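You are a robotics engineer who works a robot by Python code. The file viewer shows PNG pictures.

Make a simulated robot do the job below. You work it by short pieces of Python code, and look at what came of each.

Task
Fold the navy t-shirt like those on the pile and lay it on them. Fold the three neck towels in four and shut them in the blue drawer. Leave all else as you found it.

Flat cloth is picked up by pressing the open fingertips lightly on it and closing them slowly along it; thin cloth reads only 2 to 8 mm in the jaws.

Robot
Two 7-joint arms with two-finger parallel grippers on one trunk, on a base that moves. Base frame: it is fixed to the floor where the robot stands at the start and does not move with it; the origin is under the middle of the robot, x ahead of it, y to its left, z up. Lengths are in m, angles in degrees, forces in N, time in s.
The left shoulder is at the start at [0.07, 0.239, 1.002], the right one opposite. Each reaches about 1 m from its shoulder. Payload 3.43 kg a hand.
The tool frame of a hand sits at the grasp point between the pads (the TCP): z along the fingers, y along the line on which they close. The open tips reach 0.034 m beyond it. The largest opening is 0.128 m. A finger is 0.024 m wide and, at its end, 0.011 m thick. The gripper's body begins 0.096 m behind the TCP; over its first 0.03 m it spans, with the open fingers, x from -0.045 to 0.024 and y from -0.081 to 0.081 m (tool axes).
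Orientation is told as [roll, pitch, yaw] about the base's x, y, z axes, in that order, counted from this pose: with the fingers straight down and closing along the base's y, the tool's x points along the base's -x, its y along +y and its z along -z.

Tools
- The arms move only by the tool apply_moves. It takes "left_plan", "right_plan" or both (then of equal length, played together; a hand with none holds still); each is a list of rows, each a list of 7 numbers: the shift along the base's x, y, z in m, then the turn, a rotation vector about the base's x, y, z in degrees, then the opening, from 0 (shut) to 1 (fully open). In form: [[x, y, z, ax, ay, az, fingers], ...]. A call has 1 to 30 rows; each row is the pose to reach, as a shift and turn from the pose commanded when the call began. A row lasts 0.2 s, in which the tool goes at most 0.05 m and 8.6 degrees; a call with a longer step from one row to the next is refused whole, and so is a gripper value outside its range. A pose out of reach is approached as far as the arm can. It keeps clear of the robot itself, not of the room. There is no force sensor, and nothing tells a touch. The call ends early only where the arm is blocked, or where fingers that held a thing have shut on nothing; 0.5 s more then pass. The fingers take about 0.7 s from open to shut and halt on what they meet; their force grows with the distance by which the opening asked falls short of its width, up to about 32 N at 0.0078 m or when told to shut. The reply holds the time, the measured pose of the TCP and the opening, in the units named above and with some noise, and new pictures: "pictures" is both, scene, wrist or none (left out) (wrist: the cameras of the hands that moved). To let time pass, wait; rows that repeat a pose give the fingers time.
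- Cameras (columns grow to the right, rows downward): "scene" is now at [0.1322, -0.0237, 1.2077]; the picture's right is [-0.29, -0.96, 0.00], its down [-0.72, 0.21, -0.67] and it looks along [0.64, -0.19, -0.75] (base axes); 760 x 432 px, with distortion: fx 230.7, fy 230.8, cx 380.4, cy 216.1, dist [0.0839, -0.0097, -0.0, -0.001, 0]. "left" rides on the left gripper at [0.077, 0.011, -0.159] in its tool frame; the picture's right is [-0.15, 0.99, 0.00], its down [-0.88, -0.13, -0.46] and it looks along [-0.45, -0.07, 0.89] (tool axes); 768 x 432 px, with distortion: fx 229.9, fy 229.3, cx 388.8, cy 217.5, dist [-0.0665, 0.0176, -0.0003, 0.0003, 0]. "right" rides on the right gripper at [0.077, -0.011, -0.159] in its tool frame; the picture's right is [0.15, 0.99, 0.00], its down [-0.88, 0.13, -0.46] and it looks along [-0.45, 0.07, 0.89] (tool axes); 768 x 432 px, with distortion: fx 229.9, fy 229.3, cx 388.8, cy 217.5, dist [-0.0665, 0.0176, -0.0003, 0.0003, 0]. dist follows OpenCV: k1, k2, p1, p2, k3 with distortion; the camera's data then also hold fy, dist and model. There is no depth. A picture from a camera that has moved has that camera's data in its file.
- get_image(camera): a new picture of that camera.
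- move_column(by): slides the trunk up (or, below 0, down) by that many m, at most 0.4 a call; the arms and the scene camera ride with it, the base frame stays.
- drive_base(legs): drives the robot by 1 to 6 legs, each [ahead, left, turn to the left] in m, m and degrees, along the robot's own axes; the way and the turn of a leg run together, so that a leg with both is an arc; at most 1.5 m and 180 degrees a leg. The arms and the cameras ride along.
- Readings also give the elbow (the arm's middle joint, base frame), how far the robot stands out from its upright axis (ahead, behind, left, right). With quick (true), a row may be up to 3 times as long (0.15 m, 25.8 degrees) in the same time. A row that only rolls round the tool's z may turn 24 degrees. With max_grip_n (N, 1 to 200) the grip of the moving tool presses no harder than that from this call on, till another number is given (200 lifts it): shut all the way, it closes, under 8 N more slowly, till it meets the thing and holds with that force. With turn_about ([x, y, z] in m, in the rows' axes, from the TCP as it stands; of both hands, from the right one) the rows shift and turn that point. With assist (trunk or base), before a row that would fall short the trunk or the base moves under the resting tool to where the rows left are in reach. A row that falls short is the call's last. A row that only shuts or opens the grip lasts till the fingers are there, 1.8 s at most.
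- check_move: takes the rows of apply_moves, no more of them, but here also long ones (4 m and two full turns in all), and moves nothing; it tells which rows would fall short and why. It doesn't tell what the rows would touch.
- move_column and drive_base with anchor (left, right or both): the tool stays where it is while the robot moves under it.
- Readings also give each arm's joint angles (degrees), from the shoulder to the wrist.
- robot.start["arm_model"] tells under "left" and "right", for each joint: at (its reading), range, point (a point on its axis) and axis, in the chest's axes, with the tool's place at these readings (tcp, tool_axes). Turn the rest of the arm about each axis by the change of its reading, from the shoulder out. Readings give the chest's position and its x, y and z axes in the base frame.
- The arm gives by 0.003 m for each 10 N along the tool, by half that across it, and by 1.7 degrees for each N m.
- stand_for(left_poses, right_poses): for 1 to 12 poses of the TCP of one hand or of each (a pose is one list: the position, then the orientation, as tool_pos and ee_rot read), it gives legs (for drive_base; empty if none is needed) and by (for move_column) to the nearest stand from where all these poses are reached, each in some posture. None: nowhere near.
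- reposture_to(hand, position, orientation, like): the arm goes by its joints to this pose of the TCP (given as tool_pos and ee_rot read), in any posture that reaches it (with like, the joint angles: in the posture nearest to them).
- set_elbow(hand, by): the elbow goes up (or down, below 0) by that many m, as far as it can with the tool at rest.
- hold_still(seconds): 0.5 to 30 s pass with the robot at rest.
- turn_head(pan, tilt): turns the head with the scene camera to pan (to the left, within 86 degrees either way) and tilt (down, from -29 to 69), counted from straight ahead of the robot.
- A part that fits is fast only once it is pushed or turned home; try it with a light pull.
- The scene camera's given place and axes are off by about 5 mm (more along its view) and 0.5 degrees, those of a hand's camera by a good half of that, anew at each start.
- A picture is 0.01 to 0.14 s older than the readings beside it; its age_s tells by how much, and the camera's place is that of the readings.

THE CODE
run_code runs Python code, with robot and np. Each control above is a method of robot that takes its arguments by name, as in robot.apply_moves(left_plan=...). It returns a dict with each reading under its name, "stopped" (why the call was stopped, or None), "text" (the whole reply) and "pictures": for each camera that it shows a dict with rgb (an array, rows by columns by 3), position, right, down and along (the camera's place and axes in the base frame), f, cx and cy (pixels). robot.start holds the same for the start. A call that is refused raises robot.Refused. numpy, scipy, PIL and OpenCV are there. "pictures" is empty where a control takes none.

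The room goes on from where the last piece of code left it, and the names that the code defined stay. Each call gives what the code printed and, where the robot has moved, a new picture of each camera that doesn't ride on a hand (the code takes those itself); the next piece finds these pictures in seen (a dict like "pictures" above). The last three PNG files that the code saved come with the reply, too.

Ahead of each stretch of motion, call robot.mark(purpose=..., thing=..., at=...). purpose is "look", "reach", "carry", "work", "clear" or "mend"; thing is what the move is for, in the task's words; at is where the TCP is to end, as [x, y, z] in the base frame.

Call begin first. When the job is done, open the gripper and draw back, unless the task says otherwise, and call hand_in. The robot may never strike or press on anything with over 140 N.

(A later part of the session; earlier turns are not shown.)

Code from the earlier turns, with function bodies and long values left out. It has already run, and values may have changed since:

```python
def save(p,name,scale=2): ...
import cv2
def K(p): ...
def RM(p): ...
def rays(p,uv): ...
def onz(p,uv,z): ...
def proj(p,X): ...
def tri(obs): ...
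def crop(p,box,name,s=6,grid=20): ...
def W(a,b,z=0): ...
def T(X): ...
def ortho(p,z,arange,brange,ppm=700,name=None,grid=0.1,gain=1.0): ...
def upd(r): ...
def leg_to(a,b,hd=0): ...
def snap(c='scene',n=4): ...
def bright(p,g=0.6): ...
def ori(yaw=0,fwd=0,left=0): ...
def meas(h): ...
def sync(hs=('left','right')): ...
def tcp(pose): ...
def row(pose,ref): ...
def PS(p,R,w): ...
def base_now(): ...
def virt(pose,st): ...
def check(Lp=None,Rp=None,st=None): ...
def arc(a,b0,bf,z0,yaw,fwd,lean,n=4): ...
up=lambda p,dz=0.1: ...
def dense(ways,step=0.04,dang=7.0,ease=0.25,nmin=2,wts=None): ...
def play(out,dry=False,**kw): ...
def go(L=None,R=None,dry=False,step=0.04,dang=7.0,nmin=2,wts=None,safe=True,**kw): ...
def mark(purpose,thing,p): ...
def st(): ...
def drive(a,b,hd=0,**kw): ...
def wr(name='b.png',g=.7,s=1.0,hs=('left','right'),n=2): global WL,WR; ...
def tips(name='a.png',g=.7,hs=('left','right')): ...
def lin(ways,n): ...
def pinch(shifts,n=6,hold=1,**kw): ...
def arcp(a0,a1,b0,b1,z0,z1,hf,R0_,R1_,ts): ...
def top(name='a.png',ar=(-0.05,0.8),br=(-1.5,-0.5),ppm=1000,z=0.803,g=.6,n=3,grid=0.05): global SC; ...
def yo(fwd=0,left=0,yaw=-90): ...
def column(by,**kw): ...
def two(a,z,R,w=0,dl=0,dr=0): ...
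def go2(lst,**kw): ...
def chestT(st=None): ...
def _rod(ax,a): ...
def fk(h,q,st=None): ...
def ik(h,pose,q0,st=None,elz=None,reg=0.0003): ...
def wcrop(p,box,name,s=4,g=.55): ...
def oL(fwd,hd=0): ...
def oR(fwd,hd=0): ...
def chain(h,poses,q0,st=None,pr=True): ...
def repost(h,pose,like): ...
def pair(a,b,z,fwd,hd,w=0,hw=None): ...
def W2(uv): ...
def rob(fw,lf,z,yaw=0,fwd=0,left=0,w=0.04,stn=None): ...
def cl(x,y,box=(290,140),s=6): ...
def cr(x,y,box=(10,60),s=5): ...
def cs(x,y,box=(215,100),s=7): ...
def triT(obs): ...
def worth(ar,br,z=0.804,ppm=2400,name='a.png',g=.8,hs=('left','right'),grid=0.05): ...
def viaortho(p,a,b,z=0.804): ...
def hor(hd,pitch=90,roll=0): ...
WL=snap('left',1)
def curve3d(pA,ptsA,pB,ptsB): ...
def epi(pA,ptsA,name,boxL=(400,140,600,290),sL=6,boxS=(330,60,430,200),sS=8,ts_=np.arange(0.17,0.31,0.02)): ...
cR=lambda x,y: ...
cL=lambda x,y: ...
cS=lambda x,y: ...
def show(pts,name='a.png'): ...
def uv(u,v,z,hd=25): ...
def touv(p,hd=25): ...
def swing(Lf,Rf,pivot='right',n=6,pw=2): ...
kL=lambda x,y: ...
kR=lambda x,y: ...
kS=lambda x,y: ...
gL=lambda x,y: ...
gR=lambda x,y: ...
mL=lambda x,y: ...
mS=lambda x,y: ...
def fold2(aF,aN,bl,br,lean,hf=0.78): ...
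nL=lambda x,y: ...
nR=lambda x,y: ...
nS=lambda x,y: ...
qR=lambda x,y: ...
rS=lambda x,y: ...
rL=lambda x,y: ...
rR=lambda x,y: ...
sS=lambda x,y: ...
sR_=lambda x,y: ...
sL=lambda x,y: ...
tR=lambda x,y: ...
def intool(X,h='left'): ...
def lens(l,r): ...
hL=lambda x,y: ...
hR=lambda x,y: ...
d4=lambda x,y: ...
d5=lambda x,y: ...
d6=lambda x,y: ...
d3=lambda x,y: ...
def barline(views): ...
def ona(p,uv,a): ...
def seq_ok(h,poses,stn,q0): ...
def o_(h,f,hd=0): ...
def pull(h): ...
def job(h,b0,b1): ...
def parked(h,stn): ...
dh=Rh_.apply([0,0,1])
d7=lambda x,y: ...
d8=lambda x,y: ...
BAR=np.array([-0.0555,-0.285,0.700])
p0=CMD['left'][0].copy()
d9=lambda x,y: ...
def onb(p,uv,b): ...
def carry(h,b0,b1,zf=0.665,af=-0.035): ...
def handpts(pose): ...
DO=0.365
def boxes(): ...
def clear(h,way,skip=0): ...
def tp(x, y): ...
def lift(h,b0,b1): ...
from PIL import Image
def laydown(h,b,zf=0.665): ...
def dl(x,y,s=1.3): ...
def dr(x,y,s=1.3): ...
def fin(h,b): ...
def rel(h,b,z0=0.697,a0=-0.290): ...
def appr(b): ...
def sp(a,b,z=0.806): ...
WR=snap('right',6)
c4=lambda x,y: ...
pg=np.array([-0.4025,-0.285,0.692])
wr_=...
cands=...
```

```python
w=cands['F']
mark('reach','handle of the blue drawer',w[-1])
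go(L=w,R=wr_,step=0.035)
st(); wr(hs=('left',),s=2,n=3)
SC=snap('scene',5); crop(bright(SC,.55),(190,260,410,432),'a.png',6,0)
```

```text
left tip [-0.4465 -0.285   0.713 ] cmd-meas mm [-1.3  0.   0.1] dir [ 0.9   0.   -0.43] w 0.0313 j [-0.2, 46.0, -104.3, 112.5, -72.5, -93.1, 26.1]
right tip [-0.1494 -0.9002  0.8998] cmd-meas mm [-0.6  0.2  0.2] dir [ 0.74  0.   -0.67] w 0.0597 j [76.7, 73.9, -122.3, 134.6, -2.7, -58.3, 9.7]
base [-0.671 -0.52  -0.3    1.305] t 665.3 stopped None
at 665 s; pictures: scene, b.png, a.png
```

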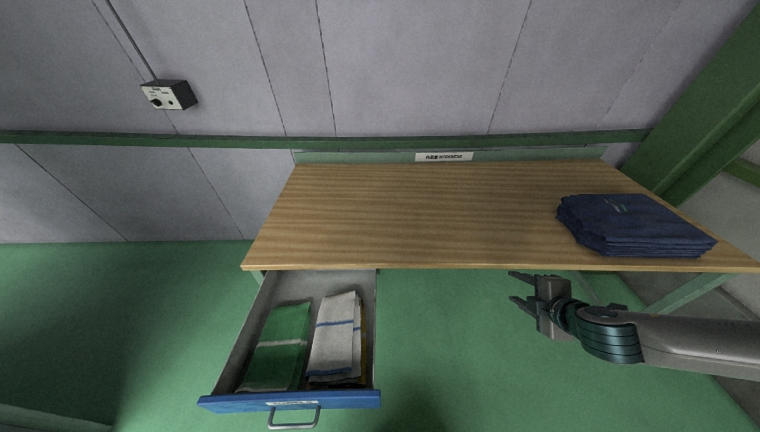

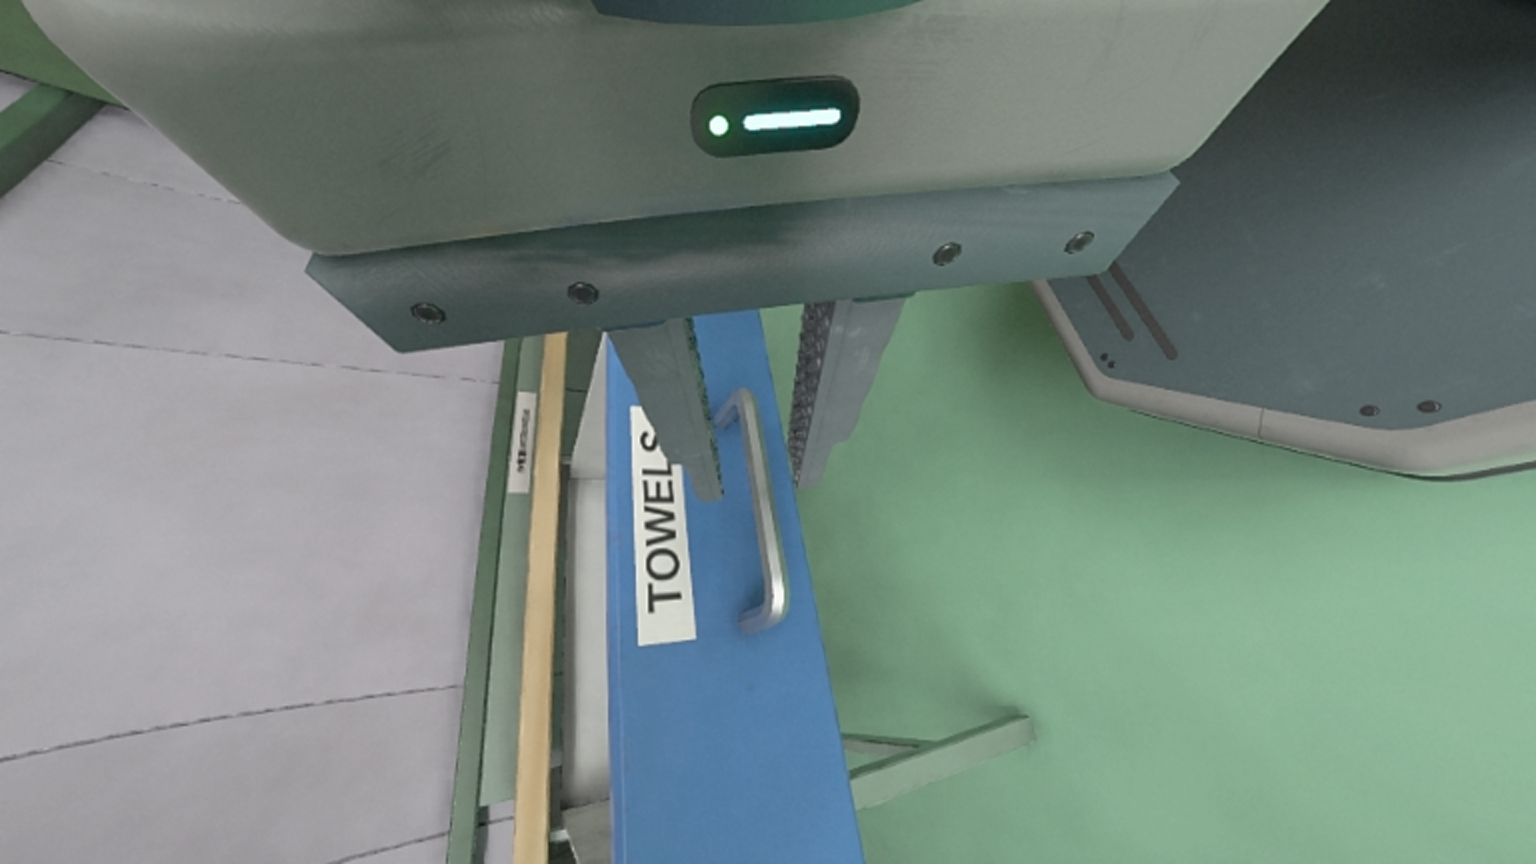

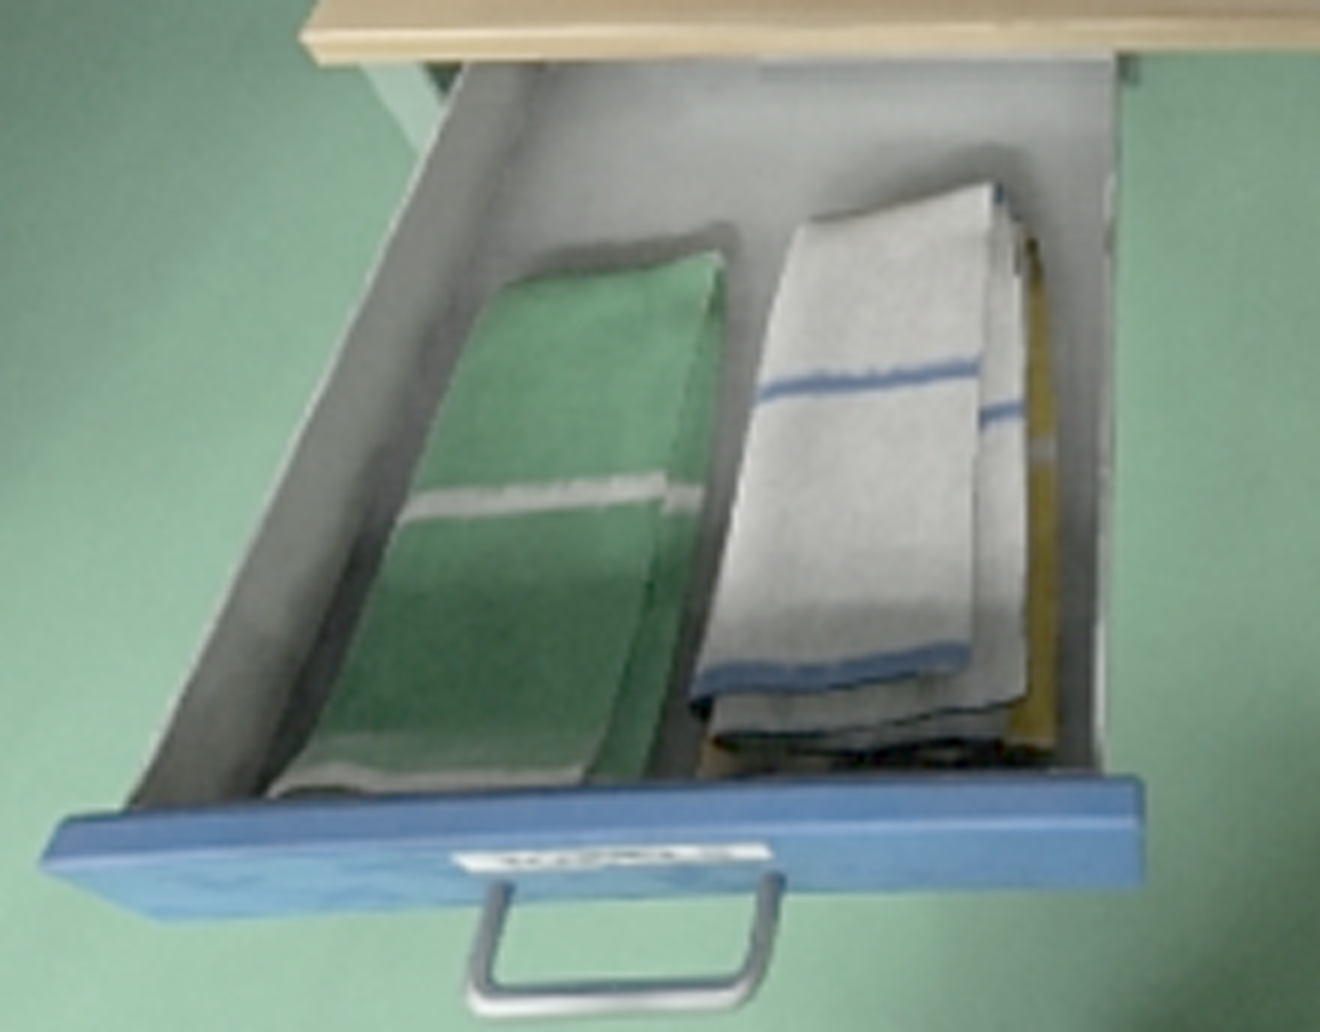

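```python
pg=np.array([-0.4025,-0.285,0.691])
g_=PS(pg,oL(65),0.03)
print(check([g_,PS([-0.3,-0.285,0.691],oL(65),0),PS([-0.2,-0.285,0.691],oL(65),0),PS([-0.1,-0.285,0.691],oL(65),0),PS([-0.028,-0.285,0.691],oL(65),0)],None)['text'])
mark('reach','handle of the blue drawer',g_)
go(L=[g_],step=0.025)
pinch({'left':(0,0,0)},3,1)
st()
if 0.009<meas('left')[2]<0.014:
    e_=PS([-0.06,-0.285,0.691],oL(65),0)
    mark('work','blue drawer (shut it)',PS([-0.030,-0.285,0.691],oL(65),0))
    go(L=[e_],step=0.022)
    st()
wr(hs=('left',),s=2,n=3)
```

```text
every row is in reach
left tip [-0.4024 -0.2845  0.6893] cmd-meas mm [-0.1 -0.5  1.7] dir [ 0.9   0.   -0.43] w 0.0117 j [3.0, 45.2, -101.4, 109.3, -68.3, -88.2, 27.6]
right tip [-0.1495 -0.8998  0.9001] cmd-meas mm [-0.5 -0.2 -0.1] dir [ 0.74  0.   -0.67] w 0.0597 j [76.8, 73.9, -122.3, 134.7, -2.7, -58.3, 9.7]
base [-0.671 -0.52  -0.3    1.305] t 668.0 stopped None
left tip [-0.0642 -0.2855  0.6897] cmd-meas mm [4.2 0.5 1.3] dir [ 0.9   0.   -0.43] w 0.0117 j [31.1, 39.8, -91.1, 92.9, -40.1, -61.0, 23.5]
right tip [-0.1491 -0.9005  0.8995] cmd-meas mm [-0.9  0.5  0.5] dir [ 0.74  0.   -0.67] w 0.0597 j [76.8, 74.0, -122.3, 134.6, -2.7, -58.3, 9.7]
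base [-0.671 -0.52  -0.3    1.304] t 671.7 stopped None
at 672 s; pictures: scene, b.png
```

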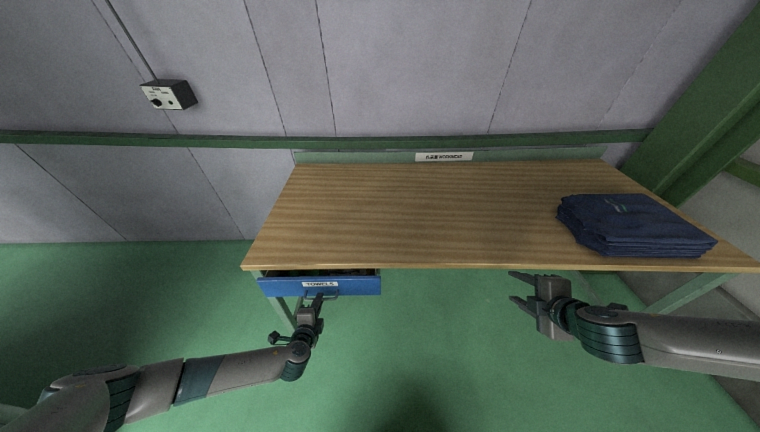

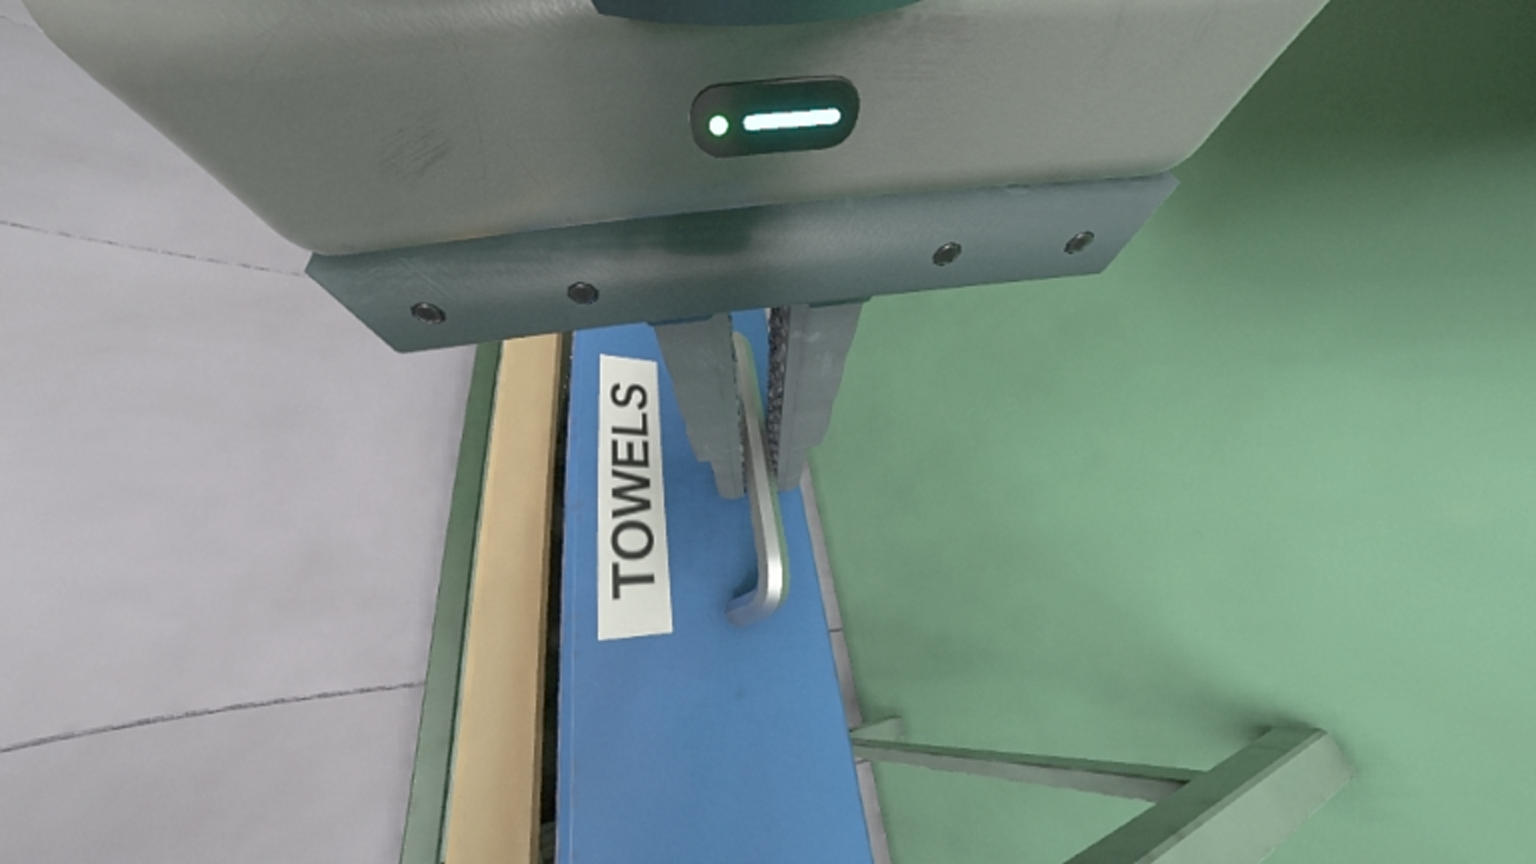

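```python
e_=PS([-0.028,-0.285,0.691],oL(65),0)
mark('work','blue drawer (shut it)',e_)
go(L=[e_],nmin=4,step=0.009)
st(); wr(hs=('left',),s=2,n=3)
```

```text
left tip [-0.0371 -0.2856  0.6898] cmd-meas mm [9.1 0.6 1.2] dir [ 0.9   0.   -0.43] w 0.0117 j [32.7, 38.3, -90.0, 89.3, -38.6, -58.0, 23.1]
right tip [-0.1503 -0.9003  0.9002] cmd-meas mm [ 0.3  0.3 -0.2] dir [ 0.74  0.   -0.67] w 0.0597 j [76.8, 73.9, -122.3, 134.6, -2.7, -58.2, 9.7]
base [-0.671 -0.52  -0.3    1.304] t 673.0 stopped None
at 673 s; pictures: scene, b.png
```

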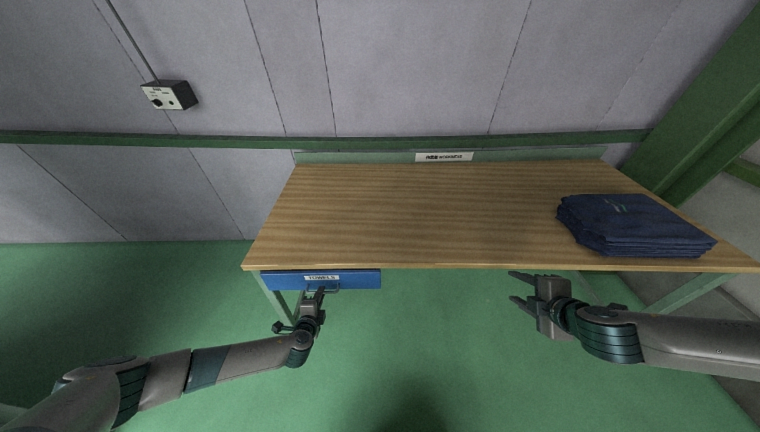

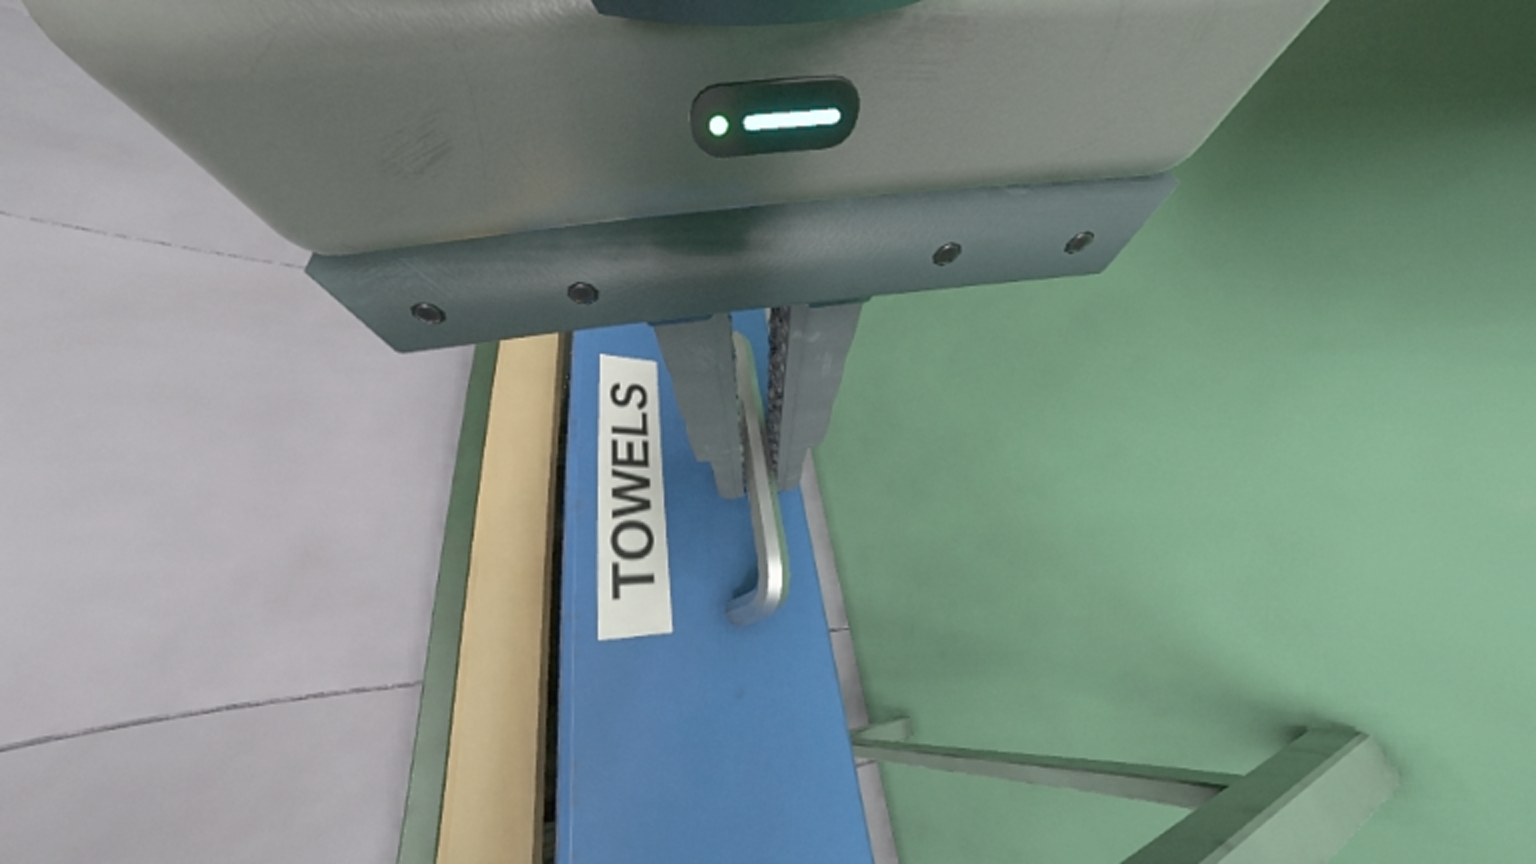

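```python
p_=np.array([-0.0365,-0.285,0.690])
w=[PS(p_-0.05*dh,oL(65),0.04),PS([-0.15,-0.25,0.765],oL(60),0.055),PS([-0.20,-0.19,0.83],oL(52),0.06)]
mark('clear','blue drawer',w[-1])
go(L=[PS(p_,oL(65),0.0)],nmin=1)
go(L=[PS(p_,oL(65),0.036)],nmin=2)
print(meas('left')[2])
if meas('left')[2]>0.025:
    go(L=w,step=0.03)
st(); wr(s=1.3,n=3)
SC=snap('scene',5); crop(bright(SC,.6),(220,140,760,330),'a.png',3,0)
```

```text
0.0359
left tip [-0.1991 -0.1897  0.8296] cmd-meas mm [-0.9 -0.3  0.4] dir [ 0.79  0.   -0.62] w 0.0588 j [32.3, 68.2, -91.2, 133.3, -22.8, -67.3, 10.1]
right tip [-0.1488 -0.9     0.8996] cmd-meas mm [-1.2  0.   0.4] dir [ 0.74  0.   -0.67] w 0.0597 j [76.7, 74.0, -122.3, 134.6, -2.8, -58.3, 9.7]
base [-0.671 -0.52  -0.3    1.305] t 677.0 stopped None
at 677 s; pictures: scene, b.png, a.png
```

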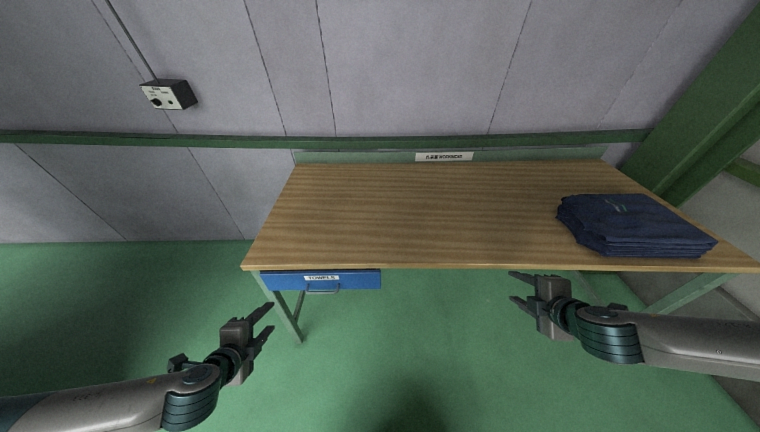

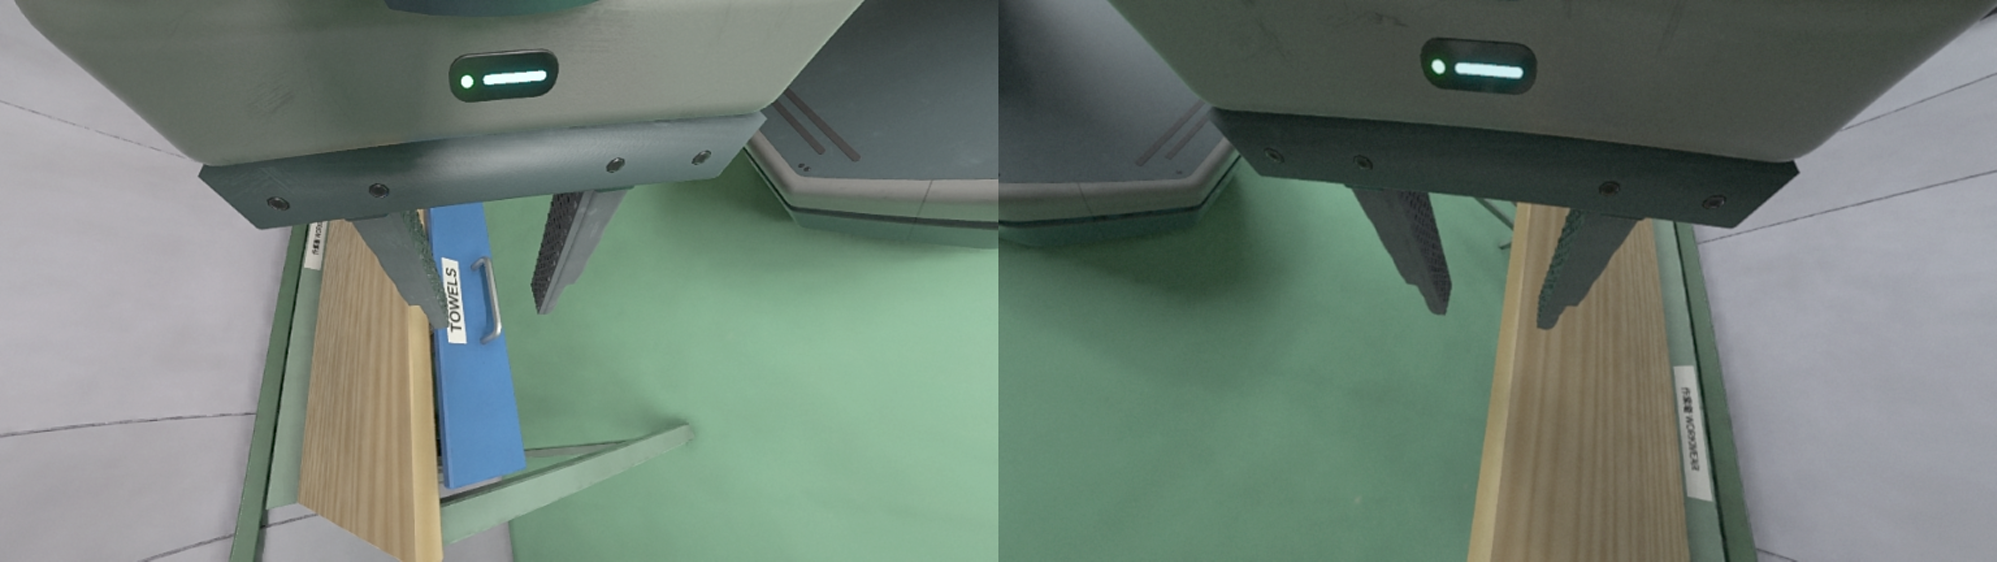

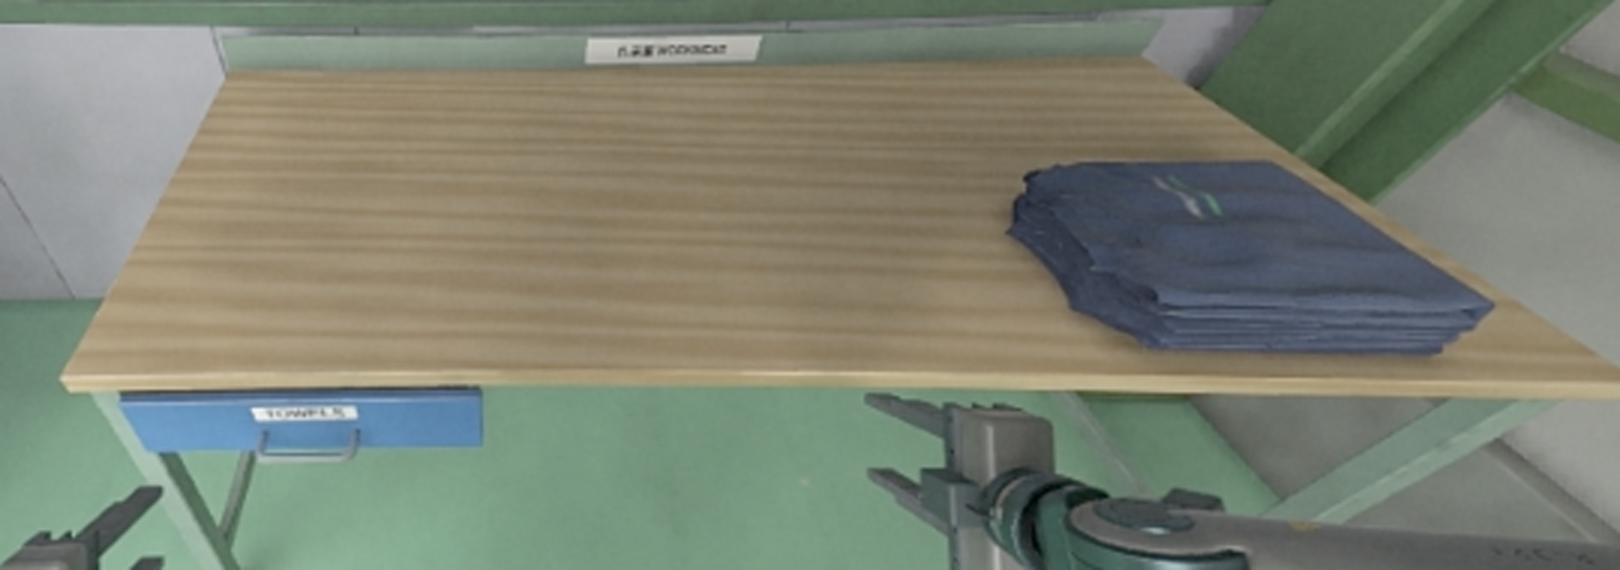

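```python
im=np.ascontiguousarray(bright(WL,.7)['rgb']).copy()
big=cv2.resize(im,None,fx=4,fy=4,interpolation=cv2.INTER_CUBIC)
for bb in(-0.24,-0.285,-0.33):
    u,v=proj(WL,W(BAR[0],bb,BAR[2]))[0]; cv2.circle(big,(int((u+.5)*4),int((v+.5)*4)),3,(255,0,0),-1)
big=big[::-1,::-1][600:1600,1100:1800]
Image.fromarray(np.ascontiguousarray(big)).save('b.png')
SC=snap('scene',8); crop(bright(SC,.5),(540,180,730,275),'a.png',8,0)
Image.fromarray(cv2.resize(bright(robot.start['pictures']['scene'],.7)['rgb'],None,fx=2,fy=2,interpolation=cv2.INTER_CUBIC)).save('c.png')
```

```text
at 677 s; pictures: b.png, a.png, c.png
```

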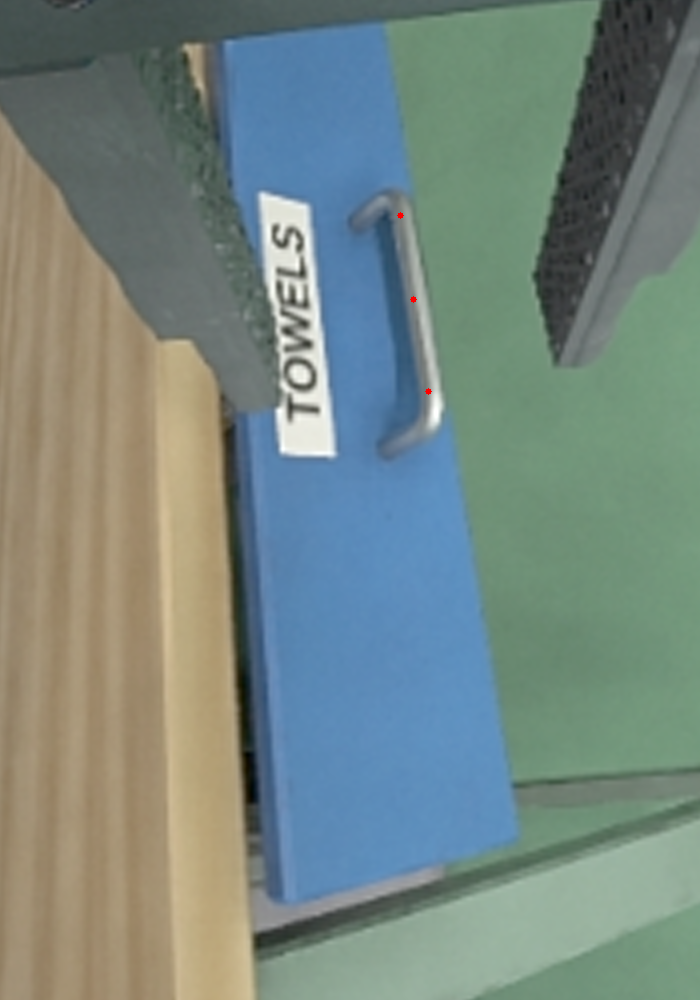

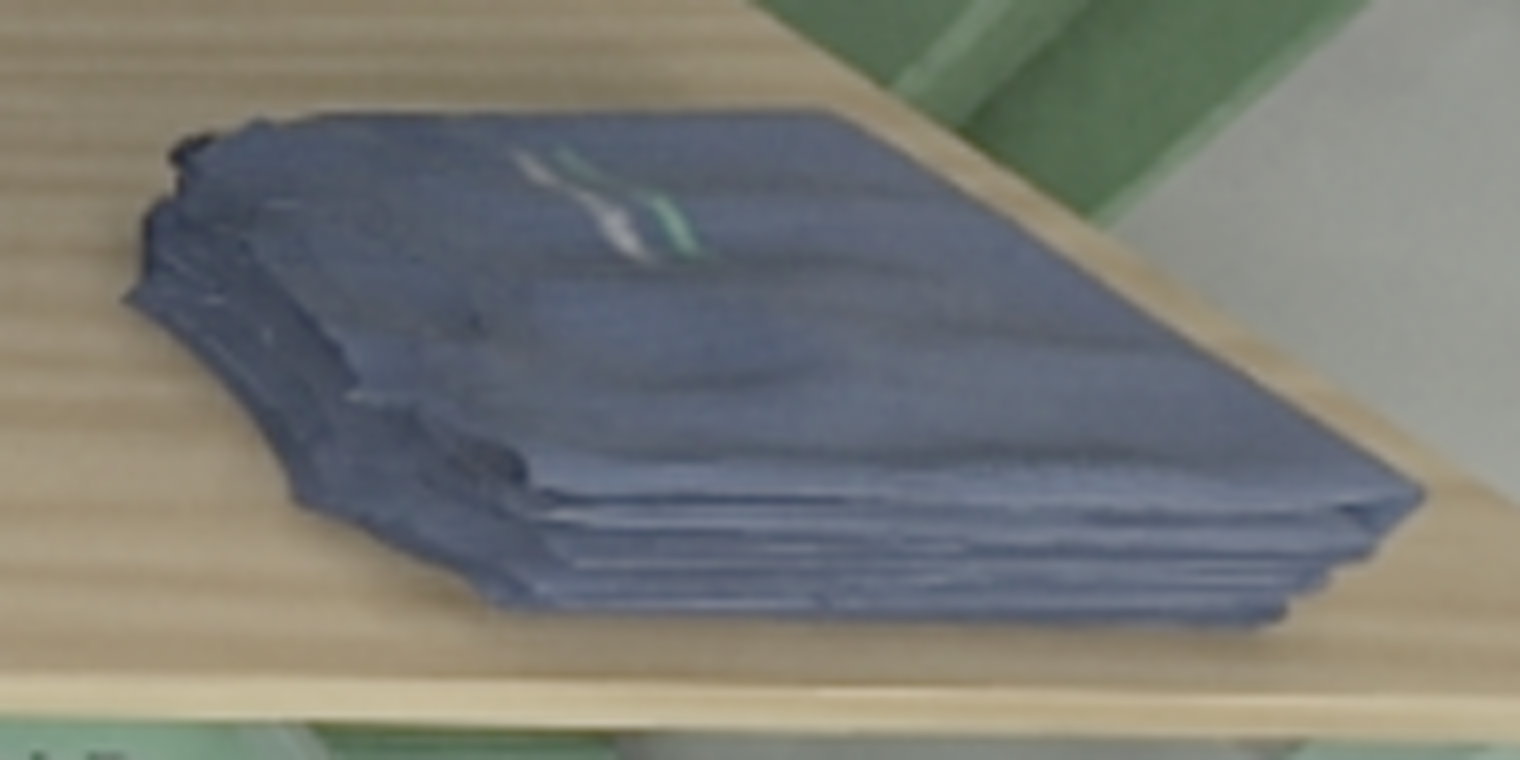

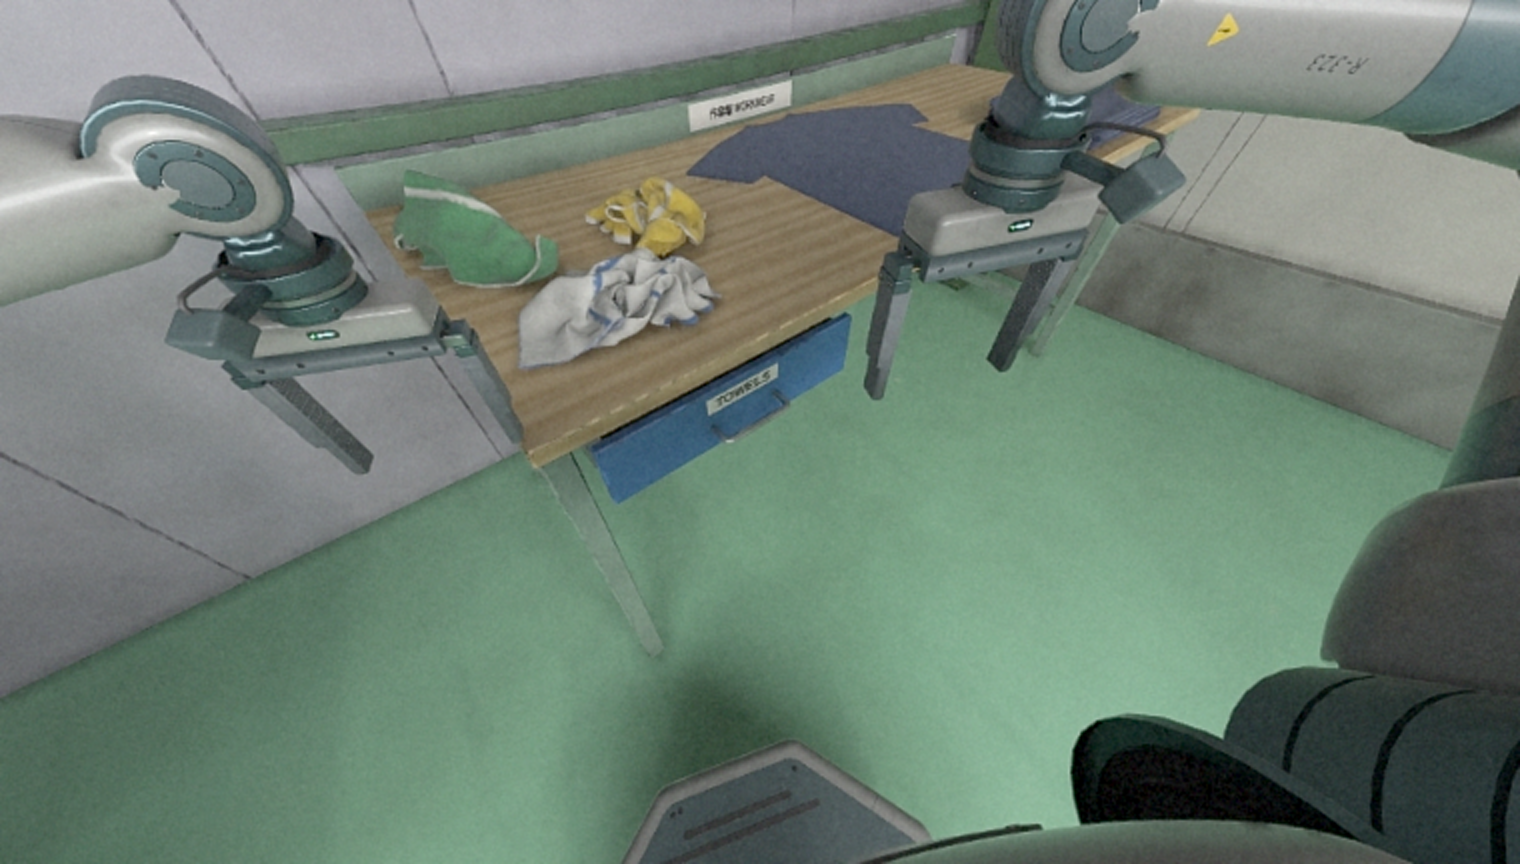

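Request:
hand_in()

```text
Handed in.
```

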